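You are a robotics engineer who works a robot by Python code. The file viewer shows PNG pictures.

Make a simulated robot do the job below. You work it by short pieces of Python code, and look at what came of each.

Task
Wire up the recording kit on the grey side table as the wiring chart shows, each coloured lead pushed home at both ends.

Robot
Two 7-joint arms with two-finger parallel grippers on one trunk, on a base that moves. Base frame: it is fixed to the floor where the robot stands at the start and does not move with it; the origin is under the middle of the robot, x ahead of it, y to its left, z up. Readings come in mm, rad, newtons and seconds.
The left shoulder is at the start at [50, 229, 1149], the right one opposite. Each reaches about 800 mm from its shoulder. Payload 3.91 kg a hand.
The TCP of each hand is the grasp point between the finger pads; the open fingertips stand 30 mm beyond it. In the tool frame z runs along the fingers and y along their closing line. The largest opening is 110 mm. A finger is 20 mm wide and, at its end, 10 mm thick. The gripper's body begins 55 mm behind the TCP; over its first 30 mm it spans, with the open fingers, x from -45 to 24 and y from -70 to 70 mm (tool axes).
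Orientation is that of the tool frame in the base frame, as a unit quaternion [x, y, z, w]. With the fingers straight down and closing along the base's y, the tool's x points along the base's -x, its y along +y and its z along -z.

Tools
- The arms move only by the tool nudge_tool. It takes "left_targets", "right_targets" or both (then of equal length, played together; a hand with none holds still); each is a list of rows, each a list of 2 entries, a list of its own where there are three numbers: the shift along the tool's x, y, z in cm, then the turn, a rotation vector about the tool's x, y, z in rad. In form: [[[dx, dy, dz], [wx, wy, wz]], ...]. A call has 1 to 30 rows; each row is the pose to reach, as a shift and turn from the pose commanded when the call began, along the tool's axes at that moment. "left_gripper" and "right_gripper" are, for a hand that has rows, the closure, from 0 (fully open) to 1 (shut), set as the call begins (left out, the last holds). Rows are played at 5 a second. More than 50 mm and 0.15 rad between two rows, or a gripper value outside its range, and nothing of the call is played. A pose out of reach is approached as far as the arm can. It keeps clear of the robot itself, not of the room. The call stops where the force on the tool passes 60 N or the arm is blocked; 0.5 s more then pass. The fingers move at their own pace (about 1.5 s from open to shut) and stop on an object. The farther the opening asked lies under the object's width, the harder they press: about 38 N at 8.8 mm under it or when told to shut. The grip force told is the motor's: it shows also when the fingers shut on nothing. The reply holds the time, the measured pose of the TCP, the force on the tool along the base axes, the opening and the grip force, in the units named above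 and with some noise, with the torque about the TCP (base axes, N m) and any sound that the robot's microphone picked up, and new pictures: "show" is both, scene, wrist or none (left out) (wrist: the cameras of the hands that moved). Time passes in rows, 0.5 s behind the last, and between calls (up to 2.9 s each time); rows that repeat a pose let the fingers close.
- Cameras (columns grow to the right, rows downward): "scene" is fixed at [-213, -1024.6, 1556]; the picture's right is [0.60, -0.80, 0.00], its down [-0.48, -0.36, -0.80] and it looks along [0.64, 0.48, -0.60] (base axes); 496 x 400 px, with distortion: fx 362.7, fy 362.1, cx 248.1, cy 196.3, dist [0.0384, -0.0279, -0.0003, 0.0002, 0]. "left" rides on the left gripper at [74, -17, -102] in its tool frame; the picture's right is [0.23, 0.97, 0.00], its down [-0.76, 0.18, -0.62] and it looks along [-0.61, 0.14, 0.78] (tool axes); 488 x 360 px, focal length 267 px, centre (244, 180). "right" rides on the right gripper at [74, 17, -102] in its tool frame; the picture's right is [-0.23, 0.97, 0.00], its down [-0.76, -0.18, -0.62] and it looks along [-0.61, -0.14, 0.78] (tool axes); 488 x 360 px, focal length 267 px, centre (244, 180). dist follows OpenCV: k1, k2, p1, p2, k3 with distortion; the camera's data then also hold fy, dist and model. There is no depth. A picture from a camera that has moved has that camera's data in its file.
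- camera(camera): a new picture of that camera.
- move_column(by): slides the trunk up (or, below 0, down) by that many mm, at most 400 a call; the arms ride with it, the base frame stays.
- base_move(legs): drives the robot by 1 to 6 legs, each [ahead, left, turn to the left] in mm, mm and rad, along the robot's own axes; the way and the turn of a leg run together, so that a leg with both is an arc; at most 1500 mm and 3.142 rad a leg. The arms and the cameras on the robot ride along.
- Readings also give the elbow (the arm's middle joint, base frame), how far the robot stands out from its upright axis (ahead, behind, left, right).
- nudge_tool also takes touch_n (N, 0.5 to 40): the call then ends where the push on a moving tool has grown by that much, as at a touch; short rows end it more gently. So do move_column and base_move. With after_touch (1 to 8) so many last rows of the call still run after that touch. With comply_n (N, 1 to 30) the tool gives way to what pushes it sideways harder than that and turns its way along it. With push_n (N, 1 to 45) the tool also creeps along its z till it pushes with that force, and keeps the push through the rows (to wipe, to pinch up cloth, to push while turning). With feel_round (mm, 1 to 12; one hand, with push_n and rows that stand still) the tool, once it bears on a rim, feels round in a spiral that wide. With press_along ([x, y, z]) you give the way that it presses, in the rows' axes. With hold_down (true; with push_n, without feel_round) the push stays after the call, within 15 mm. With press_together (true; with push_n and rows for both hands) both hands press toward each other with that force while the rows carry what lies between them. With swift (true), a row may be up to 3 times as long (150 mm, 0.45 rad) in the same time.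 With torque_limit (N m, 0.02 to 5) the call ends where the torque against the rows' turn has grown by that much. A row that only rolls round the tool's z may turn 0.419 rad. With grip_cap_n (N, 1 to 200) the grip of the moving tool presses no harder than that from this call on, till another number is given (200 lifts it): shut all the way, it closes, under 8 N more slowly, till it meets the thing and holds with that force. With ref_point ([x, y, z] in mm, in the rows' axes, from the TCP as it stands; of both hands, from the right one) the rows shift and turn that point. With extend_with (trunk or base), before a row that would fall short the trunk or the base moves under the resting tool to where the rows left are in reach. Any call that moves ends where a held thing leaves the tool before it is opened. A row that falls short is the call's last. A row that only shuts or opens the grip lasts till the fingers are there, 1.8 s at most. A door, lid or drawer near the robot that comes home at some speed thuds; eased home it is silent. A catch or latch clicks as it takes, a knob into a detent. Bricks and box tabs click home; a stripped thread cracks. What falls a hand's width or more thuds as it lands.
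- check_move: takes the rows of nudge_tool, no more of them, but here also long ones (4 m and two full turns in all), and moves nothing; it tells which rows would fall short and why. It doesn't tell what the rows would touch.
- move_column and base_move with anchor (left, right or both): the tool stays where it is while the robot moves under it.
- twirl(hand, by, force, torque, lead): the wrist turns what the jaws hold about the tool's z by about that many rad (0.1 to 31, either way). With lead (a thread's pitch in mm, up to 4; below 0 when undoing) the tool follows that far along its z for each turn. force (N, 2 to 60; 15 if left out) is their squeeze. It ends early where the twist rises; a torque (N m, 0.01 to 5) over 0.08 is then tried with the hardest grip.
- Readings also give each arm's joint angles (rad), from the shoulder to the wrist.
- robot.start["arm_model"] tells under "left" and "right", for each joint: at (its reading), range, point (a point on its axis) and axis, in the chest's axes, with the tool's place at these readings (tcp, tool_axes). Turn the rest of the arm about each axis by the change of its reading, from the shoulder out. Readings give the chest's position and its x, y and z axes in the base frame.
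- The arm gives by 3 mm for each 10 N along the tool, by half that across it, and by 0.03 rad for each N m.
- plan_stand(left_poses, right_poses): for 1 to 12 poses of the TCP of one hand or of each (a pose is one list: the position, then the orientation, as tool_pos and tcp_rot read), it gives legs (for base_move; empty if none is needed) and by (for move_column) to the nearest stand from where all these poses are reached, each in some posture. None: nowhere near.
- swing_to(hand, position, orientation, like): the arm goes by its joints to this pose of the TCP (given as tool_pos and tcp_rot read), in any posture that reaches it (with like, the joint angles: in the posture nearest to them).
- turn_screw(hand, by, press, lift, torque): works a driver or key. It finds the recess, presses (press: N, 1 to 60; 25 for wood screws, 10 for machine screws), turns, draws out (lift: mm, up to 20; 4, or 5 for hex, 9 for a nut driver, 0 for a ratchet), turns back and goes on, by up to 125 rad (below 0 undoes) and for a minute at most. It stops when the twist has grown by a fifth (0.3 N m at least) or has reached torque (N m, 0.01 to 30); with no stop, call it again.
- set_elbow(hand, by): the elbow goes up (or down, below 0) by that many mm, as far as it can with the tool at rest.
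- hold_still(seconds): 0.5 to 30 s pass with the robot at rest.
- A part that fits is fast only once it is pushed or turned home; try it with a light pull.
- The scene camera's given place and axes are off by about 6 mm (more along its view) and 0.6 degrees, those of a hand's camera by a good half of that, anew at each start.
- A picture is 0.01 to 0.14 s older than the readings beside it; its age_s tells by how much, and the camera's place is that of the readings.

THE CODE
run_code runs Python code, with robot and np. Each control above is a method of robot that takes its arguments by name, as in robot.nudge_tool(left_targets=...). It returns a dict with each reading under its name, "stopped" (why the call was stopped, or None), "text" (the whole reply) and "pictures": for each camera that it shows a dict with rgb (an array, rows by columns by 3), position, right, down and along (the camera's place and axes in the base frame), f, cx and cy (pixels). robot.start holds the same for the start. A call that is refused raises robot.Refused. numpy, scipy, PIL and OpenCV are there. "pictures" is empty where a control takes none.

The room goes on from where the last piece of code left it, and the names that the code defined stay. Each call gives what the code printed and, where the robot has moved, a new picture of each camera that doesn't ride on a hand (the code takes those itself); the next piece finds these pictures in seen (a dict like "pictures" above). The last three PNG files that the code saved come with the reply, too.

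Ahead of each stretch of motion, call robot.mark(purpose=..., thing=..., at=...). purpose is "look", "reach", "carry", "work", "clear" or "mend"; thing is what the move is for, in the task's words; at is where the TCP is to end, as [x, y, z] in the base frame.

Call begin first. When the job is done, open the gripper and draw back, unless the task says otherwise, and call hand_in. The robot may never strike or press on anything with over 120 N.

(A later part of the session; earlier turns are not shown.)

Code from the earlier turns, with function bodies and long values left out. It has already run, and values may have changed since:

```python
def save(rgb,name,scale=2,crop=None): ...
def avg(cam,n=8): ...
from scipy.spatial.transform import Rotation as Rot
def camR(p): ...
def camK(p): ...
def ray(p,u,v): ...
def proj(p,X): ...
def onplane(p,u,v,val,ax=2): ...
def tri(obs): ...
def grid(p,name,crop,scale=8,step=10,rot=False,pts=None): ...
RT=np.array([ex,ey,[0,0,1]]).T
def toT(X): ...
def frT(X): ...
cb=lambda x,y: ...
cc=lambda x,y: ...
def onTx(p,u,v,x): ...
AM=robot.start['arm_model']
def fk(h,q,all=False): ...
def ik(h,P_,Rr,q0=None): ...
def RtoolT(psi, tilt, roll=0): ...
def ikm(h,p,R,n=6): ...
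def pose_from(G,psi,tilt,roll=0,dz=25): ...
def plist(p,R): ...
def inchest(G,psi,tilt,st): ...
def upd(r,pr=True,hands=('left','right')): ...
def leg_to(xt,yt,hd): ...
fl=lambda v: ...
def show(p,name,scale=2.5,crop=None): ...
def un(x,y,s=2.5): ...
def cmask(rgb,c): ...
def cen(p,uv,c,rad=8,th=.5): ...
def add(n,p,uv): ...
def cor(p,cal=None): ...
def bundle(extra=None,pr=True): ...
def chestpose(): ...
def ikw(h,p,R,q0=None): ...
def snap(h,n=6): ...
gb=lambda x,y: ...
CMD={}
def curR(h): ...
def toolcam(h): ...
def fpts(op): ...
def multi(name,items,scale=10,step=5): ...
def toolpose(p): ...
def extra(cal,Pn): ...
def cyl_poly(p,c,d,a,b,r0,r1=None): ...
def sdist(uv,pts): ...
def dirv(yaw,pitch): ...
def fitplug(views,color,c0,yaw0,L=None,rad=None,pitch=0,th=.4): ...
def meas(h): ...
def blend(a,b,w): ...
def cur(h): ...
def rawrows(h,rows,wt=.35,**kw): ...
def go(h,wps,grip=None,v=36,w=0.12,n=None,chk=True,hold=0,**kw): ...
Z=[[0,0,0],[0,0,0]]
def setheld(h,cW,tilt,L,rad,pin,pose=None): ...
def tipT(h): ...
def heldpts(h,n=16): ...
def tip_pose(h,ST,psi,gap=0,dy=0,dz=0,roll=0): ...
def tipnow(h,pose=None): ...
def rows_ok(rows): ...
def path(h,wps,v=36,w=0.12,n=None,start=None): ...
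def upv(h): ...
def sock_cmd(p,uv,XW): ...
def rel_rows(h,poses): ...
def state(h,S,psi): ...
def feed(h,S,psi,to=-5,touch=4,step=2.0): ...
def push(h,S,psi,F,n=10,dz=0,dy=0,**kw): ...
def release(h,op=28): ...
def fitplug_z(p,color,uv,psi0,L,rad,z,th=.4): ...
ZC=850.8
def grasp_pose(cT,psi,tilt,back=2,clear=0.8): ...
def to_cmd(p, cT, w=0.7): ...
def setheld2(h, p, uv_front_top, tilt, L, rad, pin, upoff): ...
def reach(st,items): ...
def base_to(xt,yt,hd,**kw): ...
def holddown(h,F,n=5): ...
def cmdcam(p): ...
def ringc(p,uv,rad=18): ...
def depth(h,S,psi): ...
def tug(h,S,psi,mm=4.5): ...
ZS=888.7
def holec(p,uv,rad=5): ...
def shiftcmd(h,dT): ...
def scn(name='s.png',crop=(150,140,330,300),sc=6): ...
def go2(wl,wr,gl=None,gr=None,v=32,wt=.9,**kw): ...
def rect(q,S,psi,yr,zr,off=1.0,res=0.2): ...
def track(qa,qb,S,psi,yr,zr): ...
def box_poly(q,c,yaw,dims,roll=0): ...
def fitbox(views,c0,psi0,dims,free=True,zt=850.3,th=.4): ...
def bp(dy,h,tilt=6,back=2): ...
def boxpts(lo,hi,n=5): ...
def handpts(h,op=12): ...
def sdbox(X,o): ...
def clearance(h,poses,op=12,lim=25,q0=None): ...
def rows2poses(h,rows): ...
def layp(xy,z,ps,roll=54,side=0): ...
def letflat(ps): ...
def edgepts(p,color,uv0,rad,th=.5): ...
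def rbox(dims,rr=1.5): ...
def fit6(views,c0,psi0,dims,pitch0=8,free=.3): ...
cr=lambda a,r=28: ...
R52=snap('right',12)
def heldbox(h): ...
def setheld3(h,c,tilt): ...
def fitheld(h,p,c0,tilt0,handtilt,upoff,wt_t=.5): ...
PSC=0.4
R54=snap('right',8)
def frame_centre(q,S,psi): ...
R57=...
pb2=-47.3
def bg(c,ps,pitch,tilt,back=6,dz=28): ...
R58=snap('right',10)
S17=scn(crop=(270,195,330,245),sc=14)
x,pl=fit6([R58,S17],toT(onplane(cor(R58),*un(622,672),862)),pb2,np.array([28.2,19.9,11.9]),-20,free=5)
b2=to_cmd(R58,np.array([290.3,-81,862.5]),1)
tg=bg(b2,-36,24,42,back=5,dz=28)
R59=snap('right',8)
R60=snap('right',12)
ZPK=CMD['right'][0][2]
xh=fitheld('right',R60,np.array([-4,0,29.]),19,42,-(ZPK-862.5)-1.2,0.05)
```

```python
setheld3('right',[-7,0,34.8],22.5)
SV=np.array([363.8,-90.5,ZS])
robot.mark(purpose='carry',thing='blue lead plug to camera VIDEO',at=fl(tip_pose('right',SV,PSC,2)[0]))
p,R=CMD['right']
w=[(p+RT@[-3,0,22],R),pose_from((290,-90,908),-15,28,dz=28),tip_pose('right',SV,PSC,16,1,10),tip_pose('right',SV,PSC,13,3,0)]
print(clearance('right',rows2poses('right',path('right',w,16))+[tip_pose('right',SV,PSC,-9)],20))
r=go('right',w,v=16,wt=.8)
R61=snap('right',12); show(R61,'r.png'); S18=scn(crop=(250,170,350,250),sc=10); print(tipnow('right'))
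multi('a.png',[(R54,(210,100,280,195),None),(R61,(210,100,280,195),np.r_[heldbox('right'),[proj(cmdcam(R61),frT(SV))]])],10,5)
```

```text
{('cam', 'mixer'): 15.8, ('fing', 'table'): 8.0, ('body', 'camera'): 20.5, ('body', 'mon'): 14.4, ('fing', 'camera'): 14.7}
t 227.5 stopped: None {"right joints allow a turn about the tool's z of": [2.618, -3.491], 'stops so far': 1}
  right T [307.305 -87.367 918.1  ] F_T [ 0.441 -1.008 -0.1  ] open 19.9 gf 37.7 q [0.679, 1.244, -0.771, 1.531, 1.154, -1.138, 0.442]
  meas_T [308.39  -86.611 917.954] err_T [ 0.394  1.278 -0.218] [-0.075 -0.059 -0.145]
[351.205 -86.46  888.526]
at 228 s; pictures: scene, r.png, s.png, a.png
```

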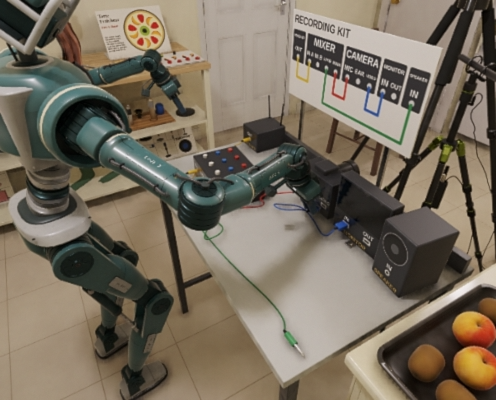

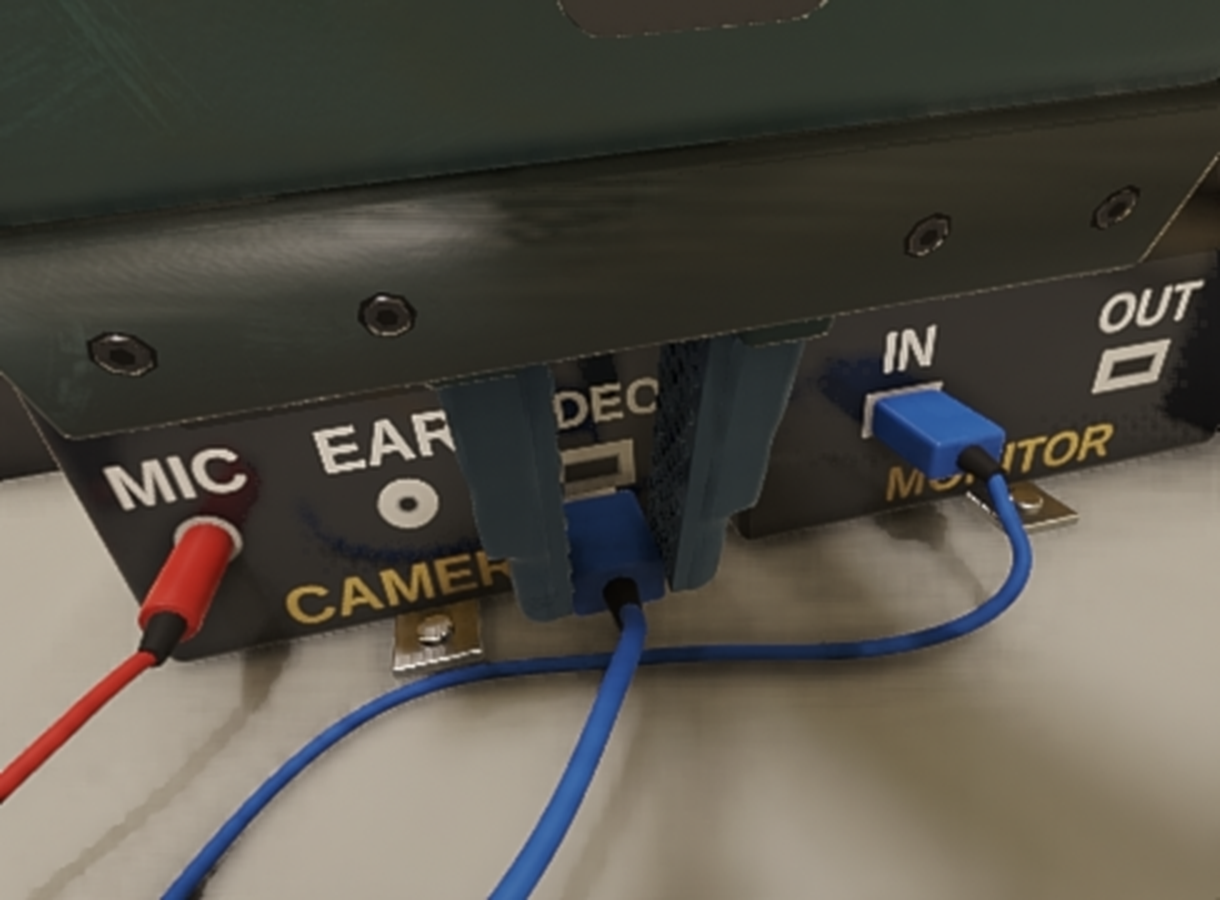

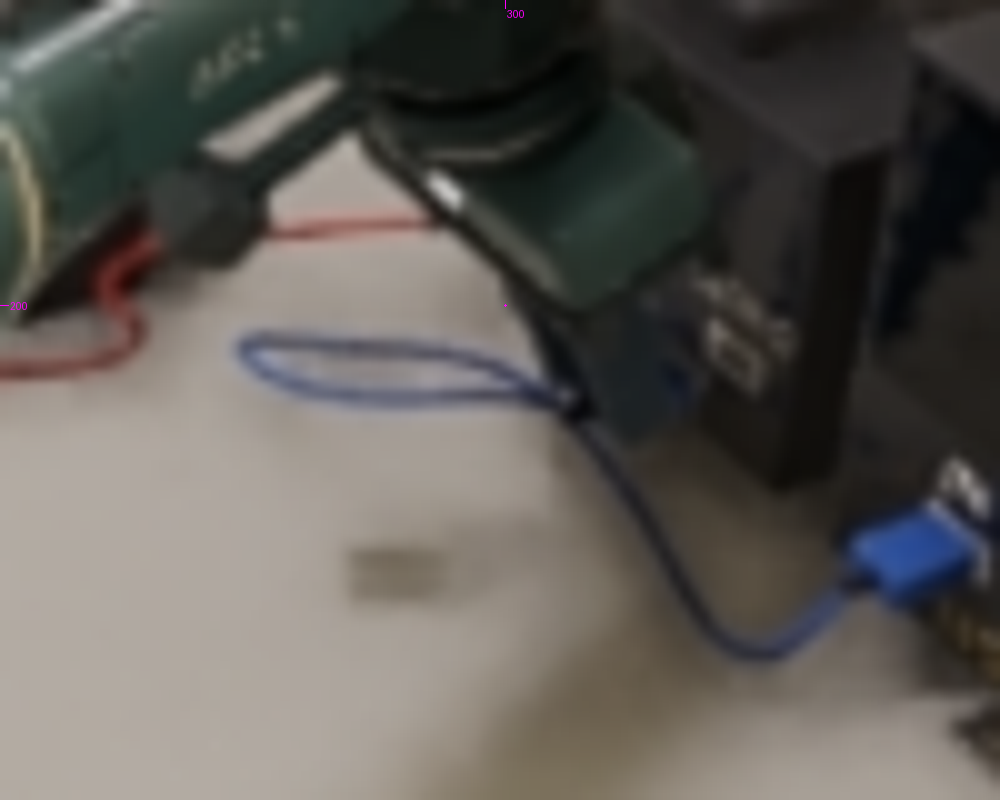

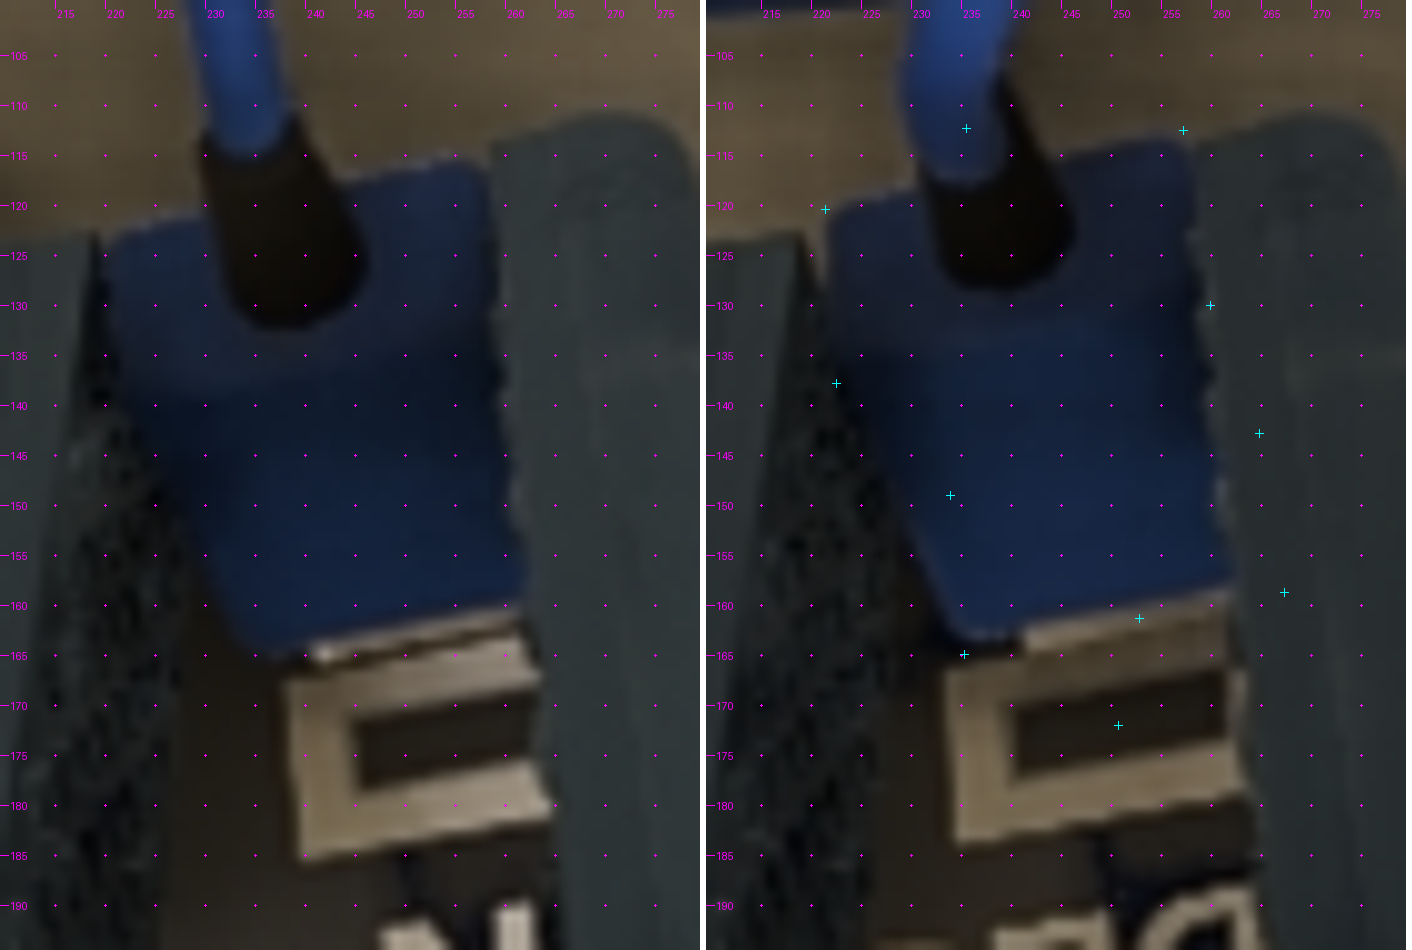

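```python
R62=snap('right',8)
show(R62,'r62.png',2.5)
q=cmdcam(R62)
print(proj(q,frT(SV)), tipnow('right',CMD['right'])-SV, tipnow('right')-SV)
grid(R62,'r62g.png',(215,110,295,200),10,10,pts=np.r_[heldbox('right'),[proj(q,frT(SV))]])
scn('s62.png',(0,0,496,400),2.5)
```

```text
[250.789 172.034] [-12.68    3.814  -0.139] [-12.595   4.04   -0.174]
at 228 s; pictures: r62.png, r62g.png, s62.png
```

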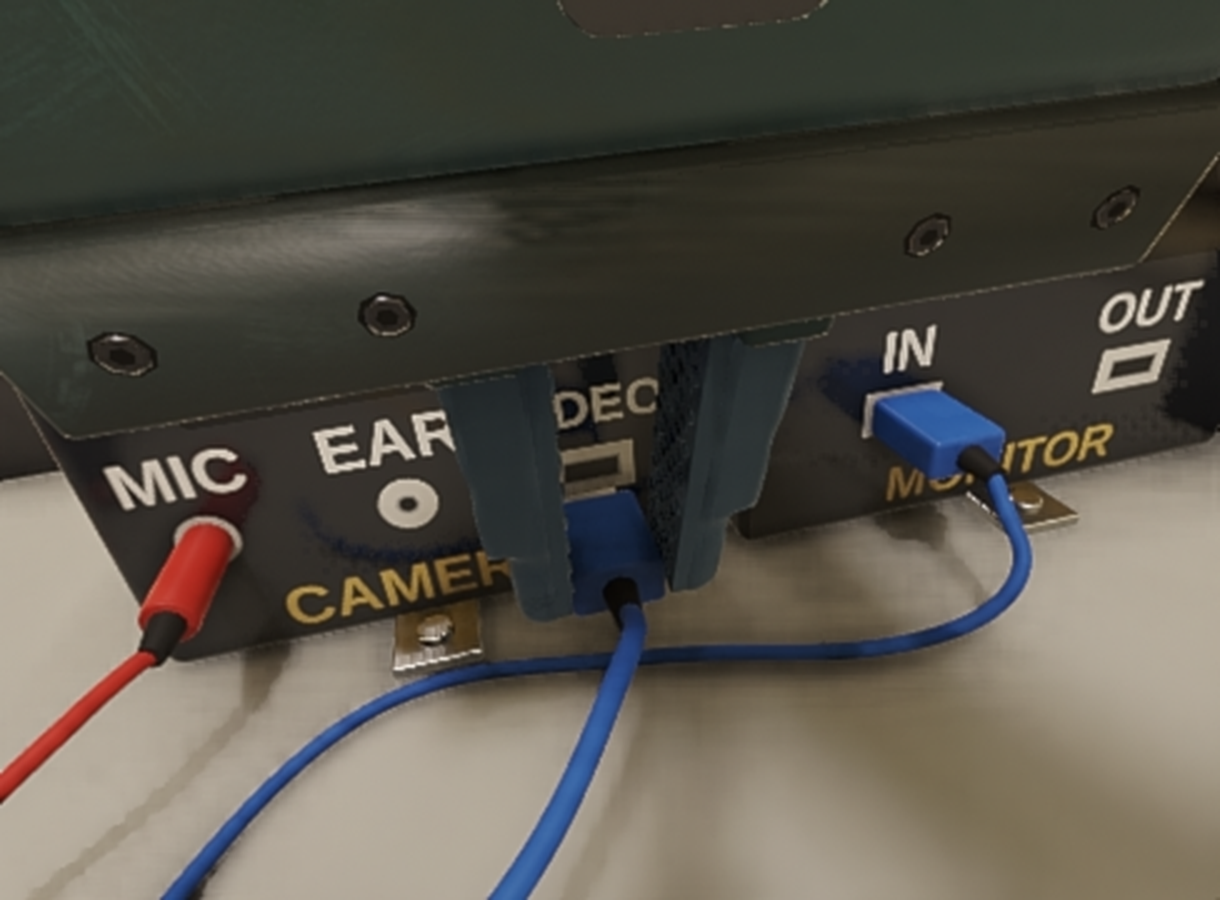

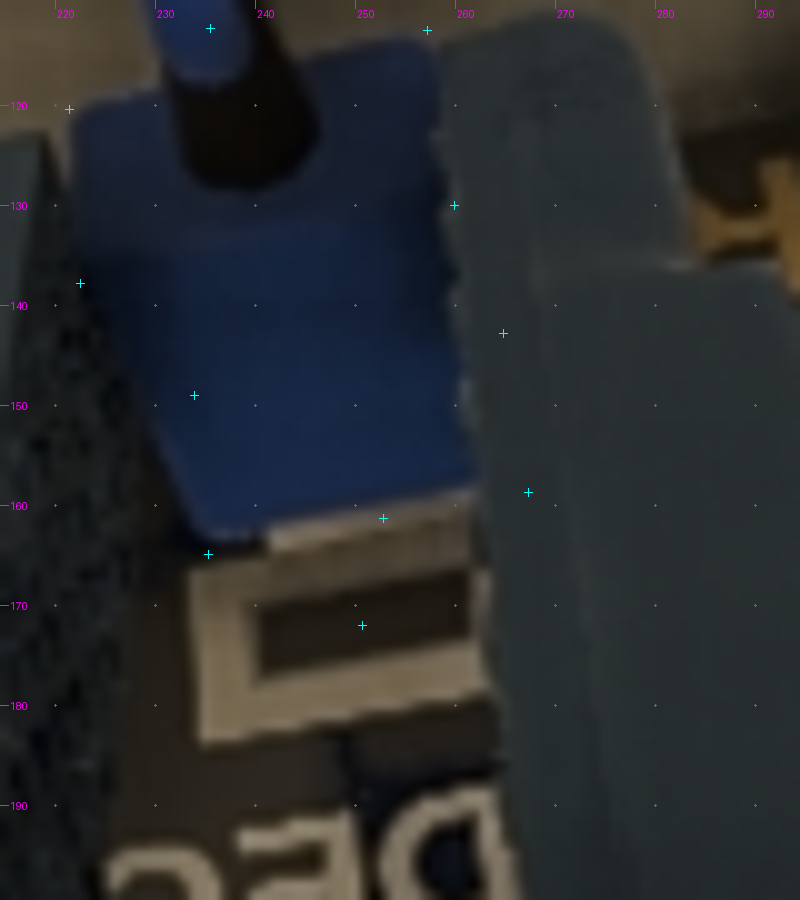

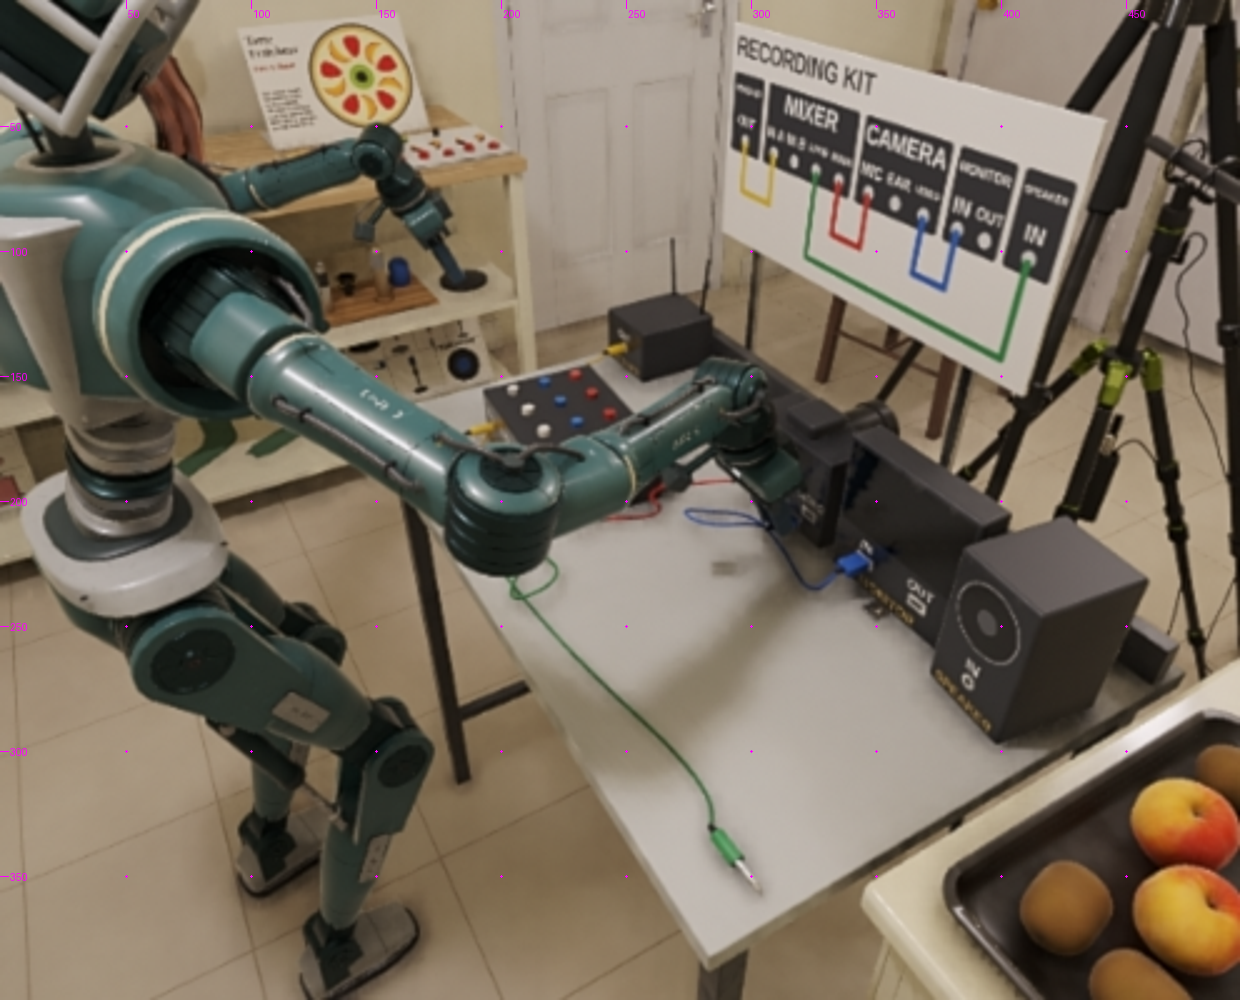

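```python
robot.mark(purpose='work',thing='blue lead plug into CAMERA VIDEO',at=fl(tip_pose('right',SV,PSC,-8)[0]))
q0=cmdcam(R62)
SV2=np.array(SV)+[0,0,0.3]
feed('right',SV2,PSC,2.5)
R63=snap('right',8); q=cmdcam(R63); print(proj(q,frT(SV)))
grid(R63,'r63g.png',(215,110,295,200),10,10,pts=np.r_[heldbox('right'),[proj(q,frT(SV))]])
```

```text
t 228.8 stopped: None {"right joints allow a turn about the tool's z of": [2.618, -3.316], 'stops so far': 1}
  right T [320.408 -90.36  918.4  ] F_T [ 0.132 -0.051  0.2  ] open 19.9 gf 38.1 q [0.705, 1.213, -0.768, 1.475, 1.155, -1.15, 0.391]
  meas_T [319.871 -90.377 918.073] err_T [ 1.354  0.439 -0.4  ] [-0.036 -0.004  0.308]
  tip rel socket [-1.141  0.641 -0.396] F [ 0.131 -0.052  0.2  ] M [ 0.022 -0.001  0.01 ]
[253.538 162.918]
at 229 s; pictures: scene, r63g.png
```

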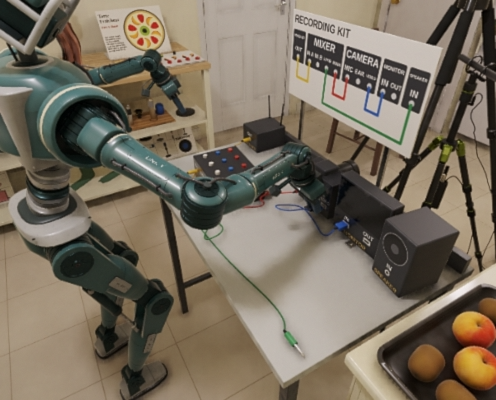

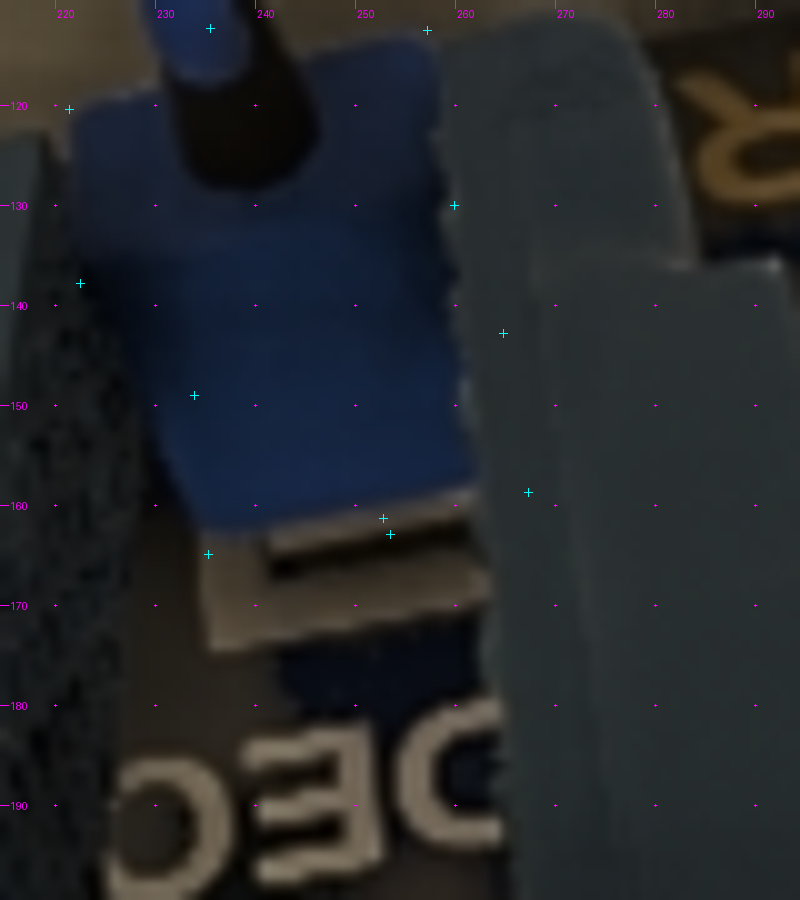

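```python
feed('right',SV2,PSC,-4.5,touch=5,step=1.5)
print(depth('right',SV,PSC))
R64=snap('right',8); q=cmdcam(R64)
grid(R64,'r64g.png',(215,110,295,200),10,10,pts=np.r_[heldbox('right'),[proj(q,frT(SV))]])
```

```text
t 230.4 stopped: stopped in row 5 (right hand): the force on the tool changed by as much as was asked; the commanded pose now lies on the row's line, as far along as the tool got {"right joints allow a turn about the tool's z of": [4.189, -3.316], 'stops so far': 1, 'stopped in row 5 (right hand)': "the force on the tool changed by as much as was asked; the commanded pose now lies on the row's line, as far along as the tool got"}
  right T [322.297 -90.187 918.   ] F_T [-0.481 -0.647  0.5  ] open 19.9 gf 37.9 q [0.717, 1.199, -0.768, 1.457, 1.15, -1.162, 0.384]
  meas_T [323.155 -91.076 918.395] err_T [-2.362 -0.309 -0.077] [-0.221  0.19   0.063]
  tip rel socket [ 2.038 -0.359 -0.22 ] F [-0.485 -0.644  0.5  ] M [0.012 0.049 0.03 ]
2.037576232901681
at 230 s; pictures: scene, r64g.png
```

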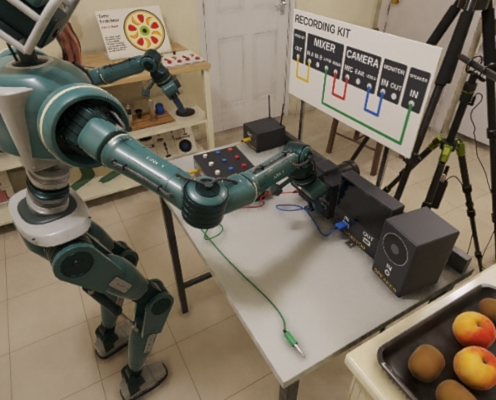

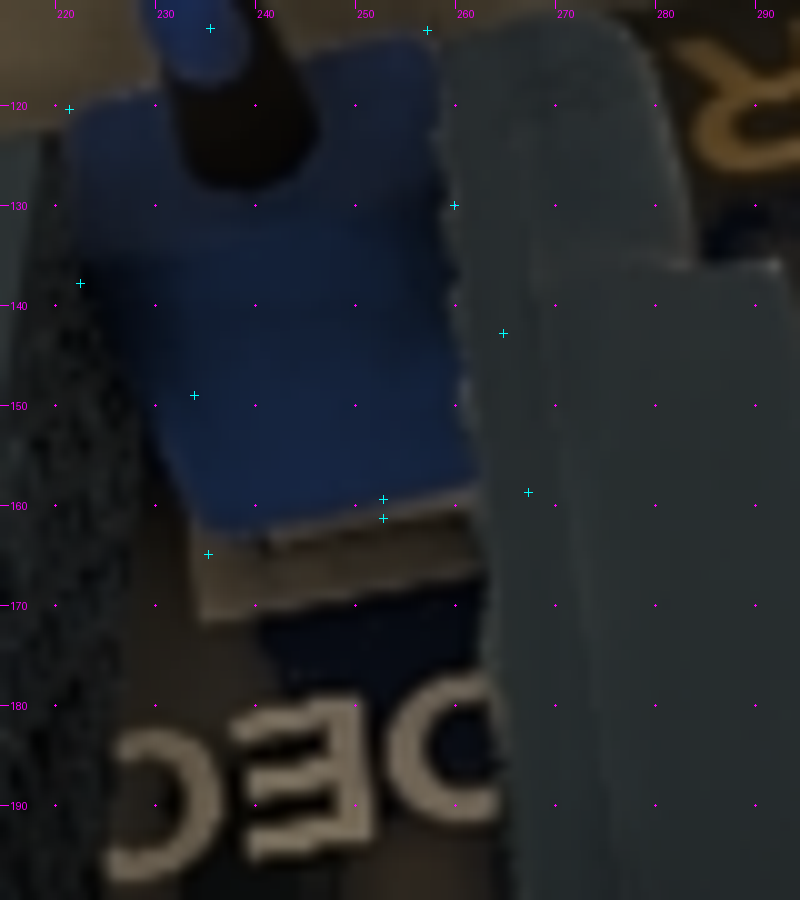

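```python
r=push('right',SV,PSC,18,9)
print(depth('right',SV,PSC)); print(r['text'][-600:])
R65=snap('right',8); q=cmdcam(R65)
grid(R65,'r65g.png',(215,110,295,200),10,10,pts=np.r_[heldbox('right'),[proj(q,frT(SV))]])
```

```text
t 232.3 stopped: None {'left_mean force': [-0.07, -0.15, -0.23], 'right_mean force': [-10.23, 4.27, 2.92], "right joints allow a turn about the tool's z of": [4.189, -3.316], 'heard': 'snap', 'stops so far': 1}
  right T [329.895 -89.587 919.8  ] F_T [-16.931  -0.977   3.3  ] open 19.9 gf 38.2 q [0.752, 1.157, -0.771, 1.4, 1.145, -1.196, 0.349]
  meas_T [329.837 -90.404 919.652] err_T [6.682 0.673 1.257] [-0.032  0.833  0.078]
  tip rel socket [8.289 0.311 0.72 ] F [-16.938  -0.859   3.3  ] M [ 0.022  0.303 -0.02 ]
8.288998063072476
orce: [-15.9, 5.9, 3.3]
right_mean force: [-10.23, 4.27, 2.92]
right_ft_torque: [0.14, 0.27, -0.02]
right_opening: 19.9
right_grip_force: 38.2
right_joint angles: [0.752, 1.157, -0.771, 1.4, 1.145, -1.196, 0.349]
right_elbow: [190.4, -607.3, 1108.8]
right joints allow a turn about the tool's z of: [4.189, -3.316]
trunk travel left (down, up): [-419.0, 84.0]
robot x, y, heading: [140.4, -78.0, -0.199]
stands out: [544.0, 295.0, 504.0, 570.0]
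chest position: [140.3, -78.5, 1199.5]
chest axes: [[0.9803, -0.1973, 0.002], [0.1973, 0.9803, -0.0007], [-0.0019, 0.001, 1.0]]
heard: snap
stops so far: 1
at 232 s; pictures: scene, r65g.png
```

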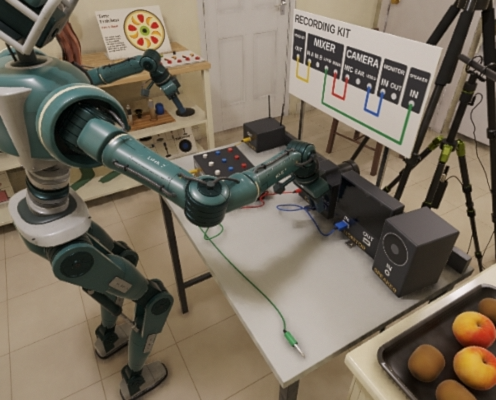

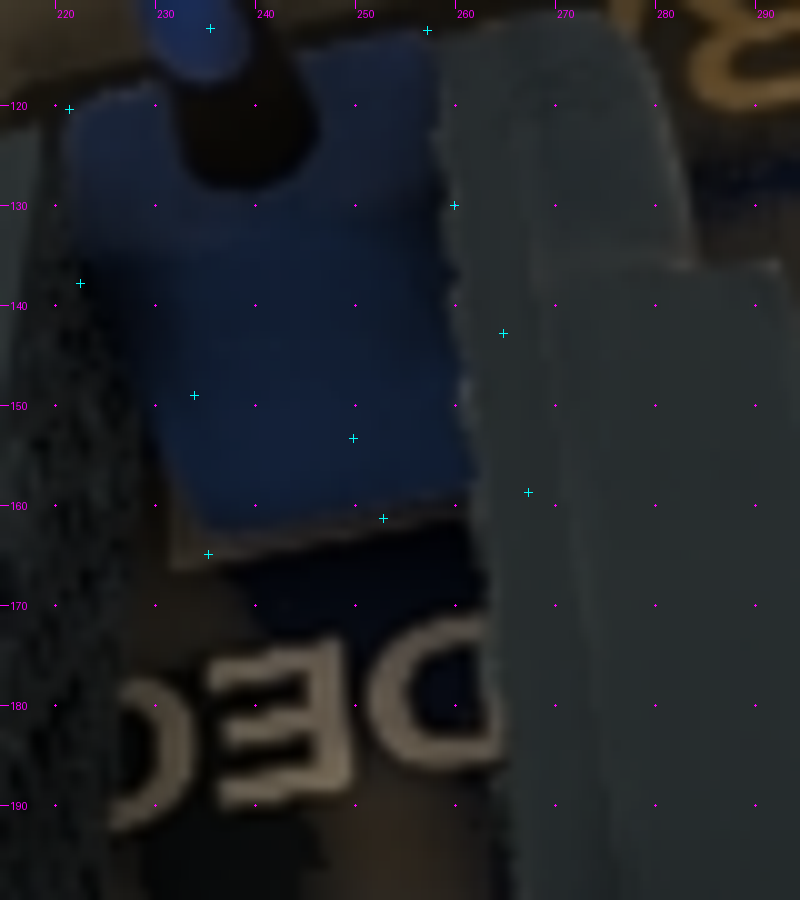

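```python
r=tug('right',SV,PSC,10.0)
print(depth('right',SV,PSC))
R66=snap('right',8); q=cmdcam(R66)
grid(R66,'r66g.png',(215,110,295,200),10,10,pts=np.r_[heldbox('right'),[proj(q,frT(SV))]])
```

```text
t 233.1 stopped: None {"right joints allow a turn about the tool's z of": [4.189, -3.316], 'stops so far': 1}
  right T [328.854 -90.698 918.8  ] F_T [ 4.05  -2.265  1.3  ] open 19.9 gf 38.4 q [0.728, 1.18, -0.766, 1.435, 1.136, -1.164, 0.375]
  meas_T [329.438 -90.438 918.51 ] err_T [ 9.599  0.06  -1.321] [-0.076 -1.275 -0.163]
  tip rel socket [8.552 0.115 0.525] F [ 4.034 -2.293  1.3  ] M [-0.042 -0.105 -0.07 ]
8.551728377811617
at 233 s; pictures: scene, r66g.png
```

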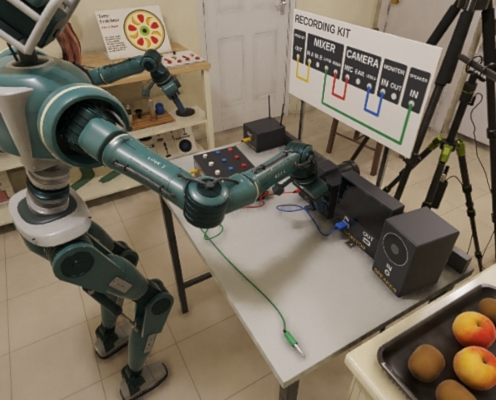

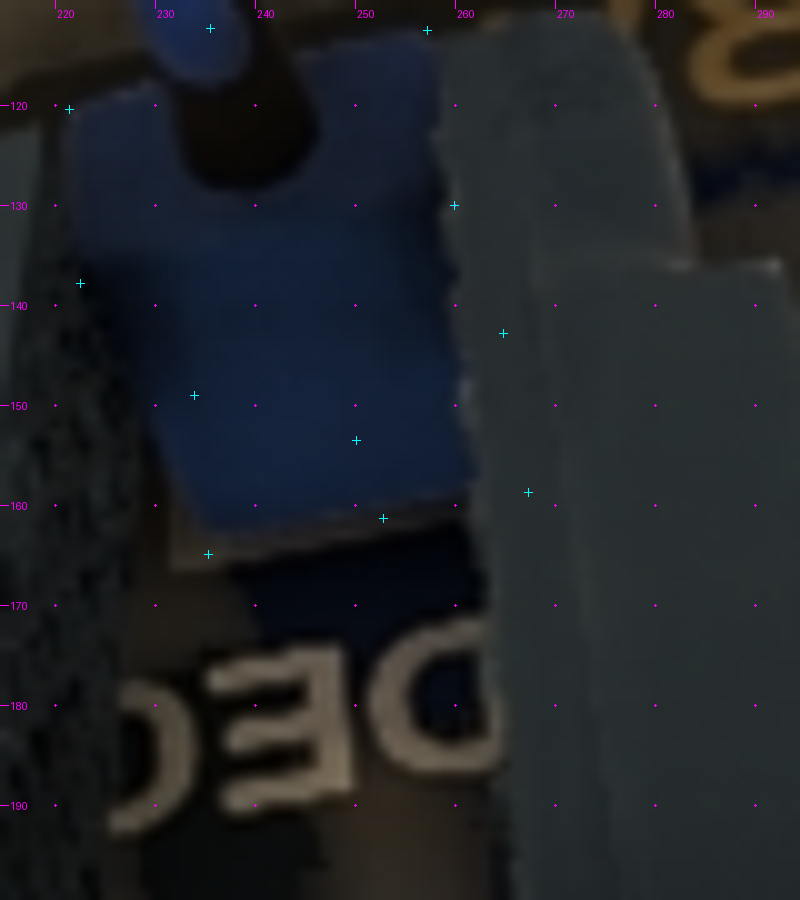

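```python
S70=avg('scene',10); S70['cam']='scene'; qs=cor(S70)
multi('m70.png',[(S70,(275,320,320,365),None),(S70,(365,200,470,305),None)],8,10)
print('counter corner',[toT(onplane(qs,346,357,z)) for z in (880,900,920)], [toT(onplane(qs,495,264,z)) for z in (900,)])
print(np.array(AM['left']['range']).T, np.array(AM['right']['range']).T)
cur_st=(-287.5,291.8,1199,12.3)
print('now'); reach(cur_st,[('right',((49,-383,857),-87,23)),('right',((49,-350,940),-87,23))])
for st in [(-290,-60,1230,-20),(-290,-120,1230,-15),(-290,-200,1230,-10),(-290,-120,1230,-25),(-290,-200,1230,-20)]:
    print(st); reach(st,[('right',((49,-383,857),-87,23)),('right',((320,-366,888.7),-7,23)),('left',((400,-365,1020),-50,30)),('left',((400,-365,1020),-70,40))])
```

```text
counter corner [array([ 110.567, -479.562,  880.   ]), array([ 100.356, -486.678,  900.   ]), array([  90.144, -493.793,  920.   ])] [array([ 562.92 , -480.164,  900.   ])]
[[-1.152 -0.401 -2.566  0.035 -2.862 -2.007 -3.002]
 [ 2.967  2.566  2.566  2.513  2.862  2.007  3.002]] [[-1.152 -0.401 -2.566  0.035 -2.862 -2.007 -3.002]
 [ 2.967  2.566  2.566  2.513  2.862  2.007  3.002]]
now
   right ((49, -383, 857), -87, 23) 0 [-0.15  0.62  1.01  1.53  0.19 -1.68  0.78] [-174. -117.  958.]
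   right ((49, -350, 940), -87, 23) 0 [-0.16  0.7   1.03  1.75  0.25 -1.96  0.84] [-171. -135.  974.]
(-290, -60, 1230, -20)
   right ((49, -383, 857), -87, 23) 0 [ 0.7   0.51 -1.07  1.82  0.51 -1.96  2.14] [-191. -483. 1022.]
   right ((320, -366, 888.7), -7, 23) 0 [ 1.06  0.06 -0.85  0.78  0.62 -1.23  0.3 ] [ -62. -390. 1089.]
   left ((400, -365, 1020), -50, 30) 30 [ 1.48 -0.3  -0.99  0.13  1.01 -0.94 -0.13] [  72.  -63. 1214.]
   left ((400, -365, 1020), -70, 40) 22 [ 1.45 -0.23 -0.93  0.13  1.3  -0.88 -0.68] [  85.  -44. 1204.]
(-290, -120, 1230, -15)
   right ((49, -383, 857), -87, 23) 0 [ 0.83  0.52 -1.29  1.88  0.68 -1.96  2.45] [-134. -541. 1046.]
   right ((320, -366, 888.7), -7, 23) 0 [ 0.99  0.12 -0.88  0.99  0.58 -1.31  0.48] [ -50. -445. 1071.]
   left ((400, -365, 1020), -50, 30) 17 [ 1.48 -0.31 -0.9   0.13  0.97 -1.   -0.22] [  69.  -94. 1215.]
   left ((400, -365, 1020), -70, 40) 12 [ 1.44 -0.24 -0.73  0.13  1.16 -0.96 -0.77] [  82.  -73. 1206.]
(-290, -200, 1230, -10)
   right ((49, -383, 857), -87, 23) 0 [ 0.95  0.41 -1.48  1.88  0.83 -1.96  2.75] [ -63. -580. 1062.]
   right ((320, -366, 888.7), -7, 23) 0 [ 0.95  0.1  -0.9   1.09  0.51 -1.39  0.66] [ -28. -496. 1060.]
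   left ((400, -365, 1020), -50, 30) 0 [ 1.44 -0.27 -0.64  0.22  0.76 -1.12 -0.33] [  73. -128. 1206.]
   left ((400, -365, 1020), -70, 40) 0 [ 1.38 -0.19 -0.51  0.27  0.96 -1.11 -0.84] [  83. -102. 1189.]
(-290, -120, 1230, -25)
   right ((49, -383, 857), -87, 23) 0 [ 0.85  0.31 -1.3   1.73  0.6  -1.96  2.29] [-165. -514. 1035.]
   right ((320, -366, 888.7), -7, 23) 0 [ 1.11 -0.19 -0.88  0.58  0.56 -1.17  0.33] [ -61. -397. 1107.]
   left ((400, -365, 1020), -50, 30) 0 [ 1.3   0.01 -0.74  0.62  0.75 -1.24 -0.03] [ 123.  -70. 1162.]
   left ((400, -365, 1020), -70, 40) 0 [ 1.22  0.1  -0.64  0.71  0.97 -1.16 -0.5 ] [ 129.  -40. 1137.]
(-290, -200, 1230, -20)
   right ((49, -383, 857), -87, 23) 0 [ 0.96  0.22 -1.48  1.73  0.77 -1.96  2.6 ] [-100. -563. 1055.]
   right ((320, -366, 888.7), -7, 23) 0 [ 1.05 -0.17 -0.95  0.76  0.51 -1.26  0.55] [ -46. -459. 1089.]
   left ((400, -365, 1020), -50, 30) 0 [ 1.22  0.13 -0.76  0.87  0.81 -1.33 -0.05] [ 122.  -78. 1137.]
   left ((400, -365, 1020), -70, 40) 0 [ 1.15  0.19 -0.64  0.88  1.03 -1.23 -0.53] [ 120.  -56. 1119.]
at 233 s; pictures: m70.png
```

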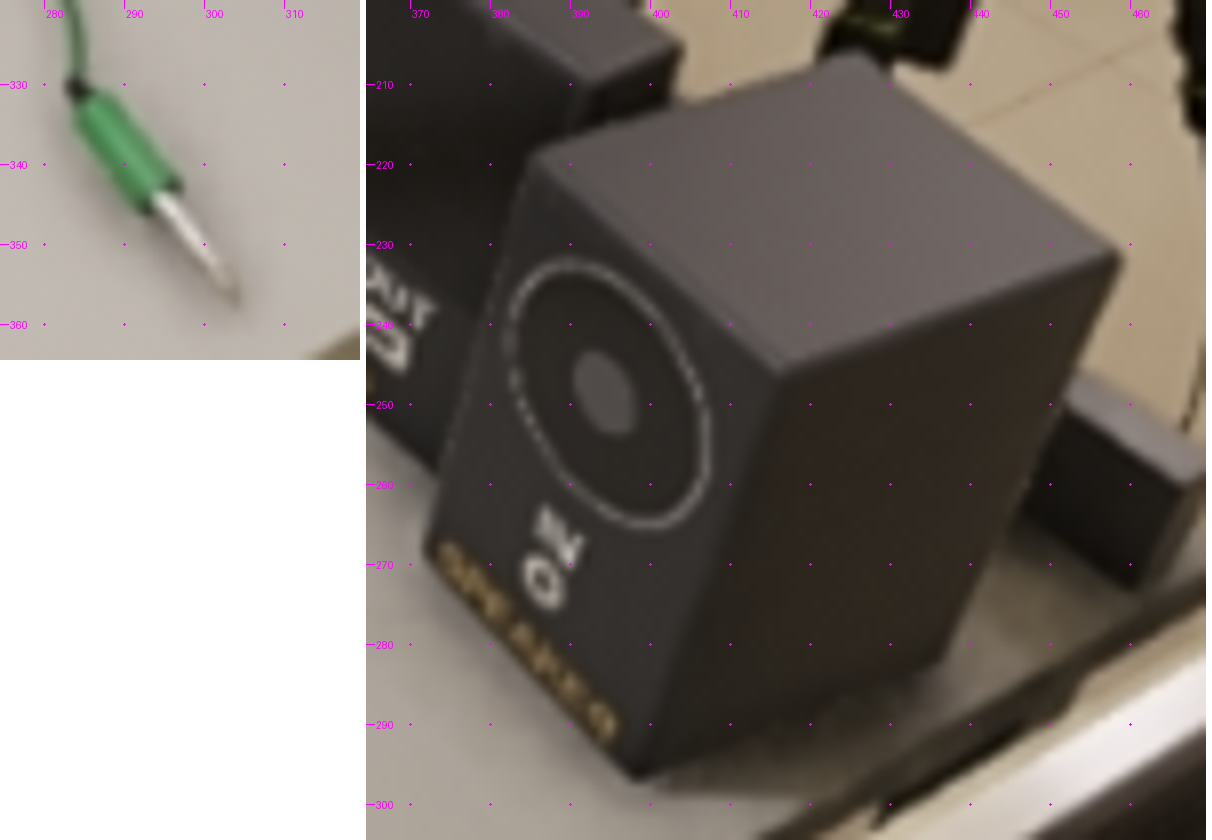

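```python
g1,pg1=fitplug_z(S70,'green',(290.3,338),-87,28.5,7,857.3)
print([toT(onplane(qs,u,v,857.3)) for u,v in [(303.8,356.5),(294.5,344.3),(284,330.5)]])
print(ZC)
TG=24
gp=grasp_pose(g1,pg1,TG,3,1)
hov=(gp[0]-gp[1][:,2]*42,gp[1])
p0,R0=CMD['right']
w1=(p0-R0[:,2]*42,R0)
w2=pose_from((215,-215,975),-40,24)
rows=path('right',[w1,w2,hov],34)
print(len(rows),clearance('right',rows2poses('right',rows),33,40))
print(robot.check_move(right_targets=rows)['text'])
for p,R in rows2poses('right',rows): print(toT(p).round(0),end=' ')
print(ikw('right',*hov),ikw('right',*gp))
```

```text
plug [  47.8   -382.624  857.3  ] psi -87.95 rms 0.36 mean 0.24
[array([  49.275, -429.632,  857.3  ]), array([  48.206, -398.976,  857.3  ]), array([  46.958, -362.036,  857.3  ])]
850.8
18 {('body', 'camera'): 31.8, ('body', 'hump'): 30.8, ('body', 'mon'): 18.9, ('fing', 'camera'): 18.8, ('fing', 'hump'): 29.8, ('fing', 'mon'): 27.4, ('fing', 'table'): 39.9}
every row is in reach
[326. -89. 929.] [318. -89. 950.] [306. -95. 964.] [ 292. -107.  974.] [ 277. -124.  982.] [ 261. -145.  989.] [ 244. -166.  994.] [ 226. -188.  997.] [ 209. -207.  998.] [ 190. -225.  997.] [ 172. -243.  993.] [ 152. -261.  987.] [ 132. -279.  978.] [ 112. -297.  967.] [  91. -315.  954.] [  69. -333.  939.] [  54. -345.  928.] [  47. -351.  922.] (array([ 0.727,  1.97 , -1.431,  1.696,  1.311, -0.901,  1.741]), np.float64(0.01616471100784486)) (array([ 0.628,  1.882, -1.455,  1.578,  1.323, -0.781,  1.747]), np.float64(0.017701828301965122))
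at 233 s; pictures: scene
```

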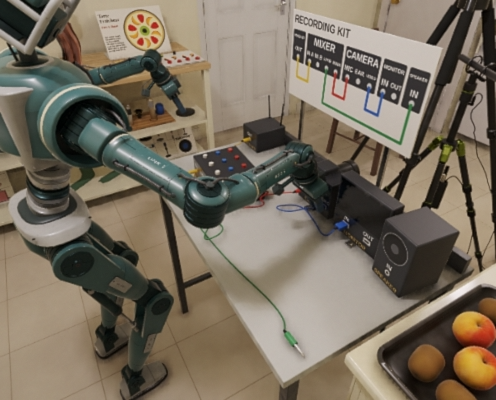

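```python
robot.mark(purpose='clear',thing='blue lead plug in CAMERA VIDEO',at=fl(w1[0]))
release('right',33)
p0,R0=CMD['right']; w1=(p0-R0[:,2]*42,R0)
robot.mark(purpose='reach',thing='green lead plug',at=fl(gp[0]))
go('right',[w1,w2,hov],v=34)
R70=snap('right',8); show(R70,'r70.png')
scn('s70.png',(180,100,496,400),4)
```

```text
t 234.1 stopped: None {'left_mean force': [-0.16, 0.02, 0.15], 'right_mean force': [0.07, -0.27, -0.32], "right joints allow a turn about the tool's z of": [4.189, -3.316], 'stops so far': 1}
  right T [328.854 -90.698 918.7  ] F_T [-0.12   0.275  0.7  ] open 32.7 gf 0.1 q [0.728, 1.178, -0.766, 1.433, 1.136, -1.162, 0.375]
  meas_T [329.255 -91.107 918.317] err_T [-0.183 -0.67  -0.194] [-0.09  -0.067  0.112]
t 238.7 stopped: None {"right joints allow a turn about the tool's z of": [1.222, -4.712], 'stops so far': 1}
  right T [  45.154 -351.701  923.8  ] F_T [ 0.   0.  -0.8] open 32.7 gf 0.0 q [0.517, 1.995, -1.316, 1.693, 1.386, -0.815, 1.744]
  meas_T [  45.282 -352.071  924.02 ] err_T [-1.387 -1.074  2.377] [0.217 0.203 0.204]
at 239 s; pictures: scene, r70.png, s70.png
```

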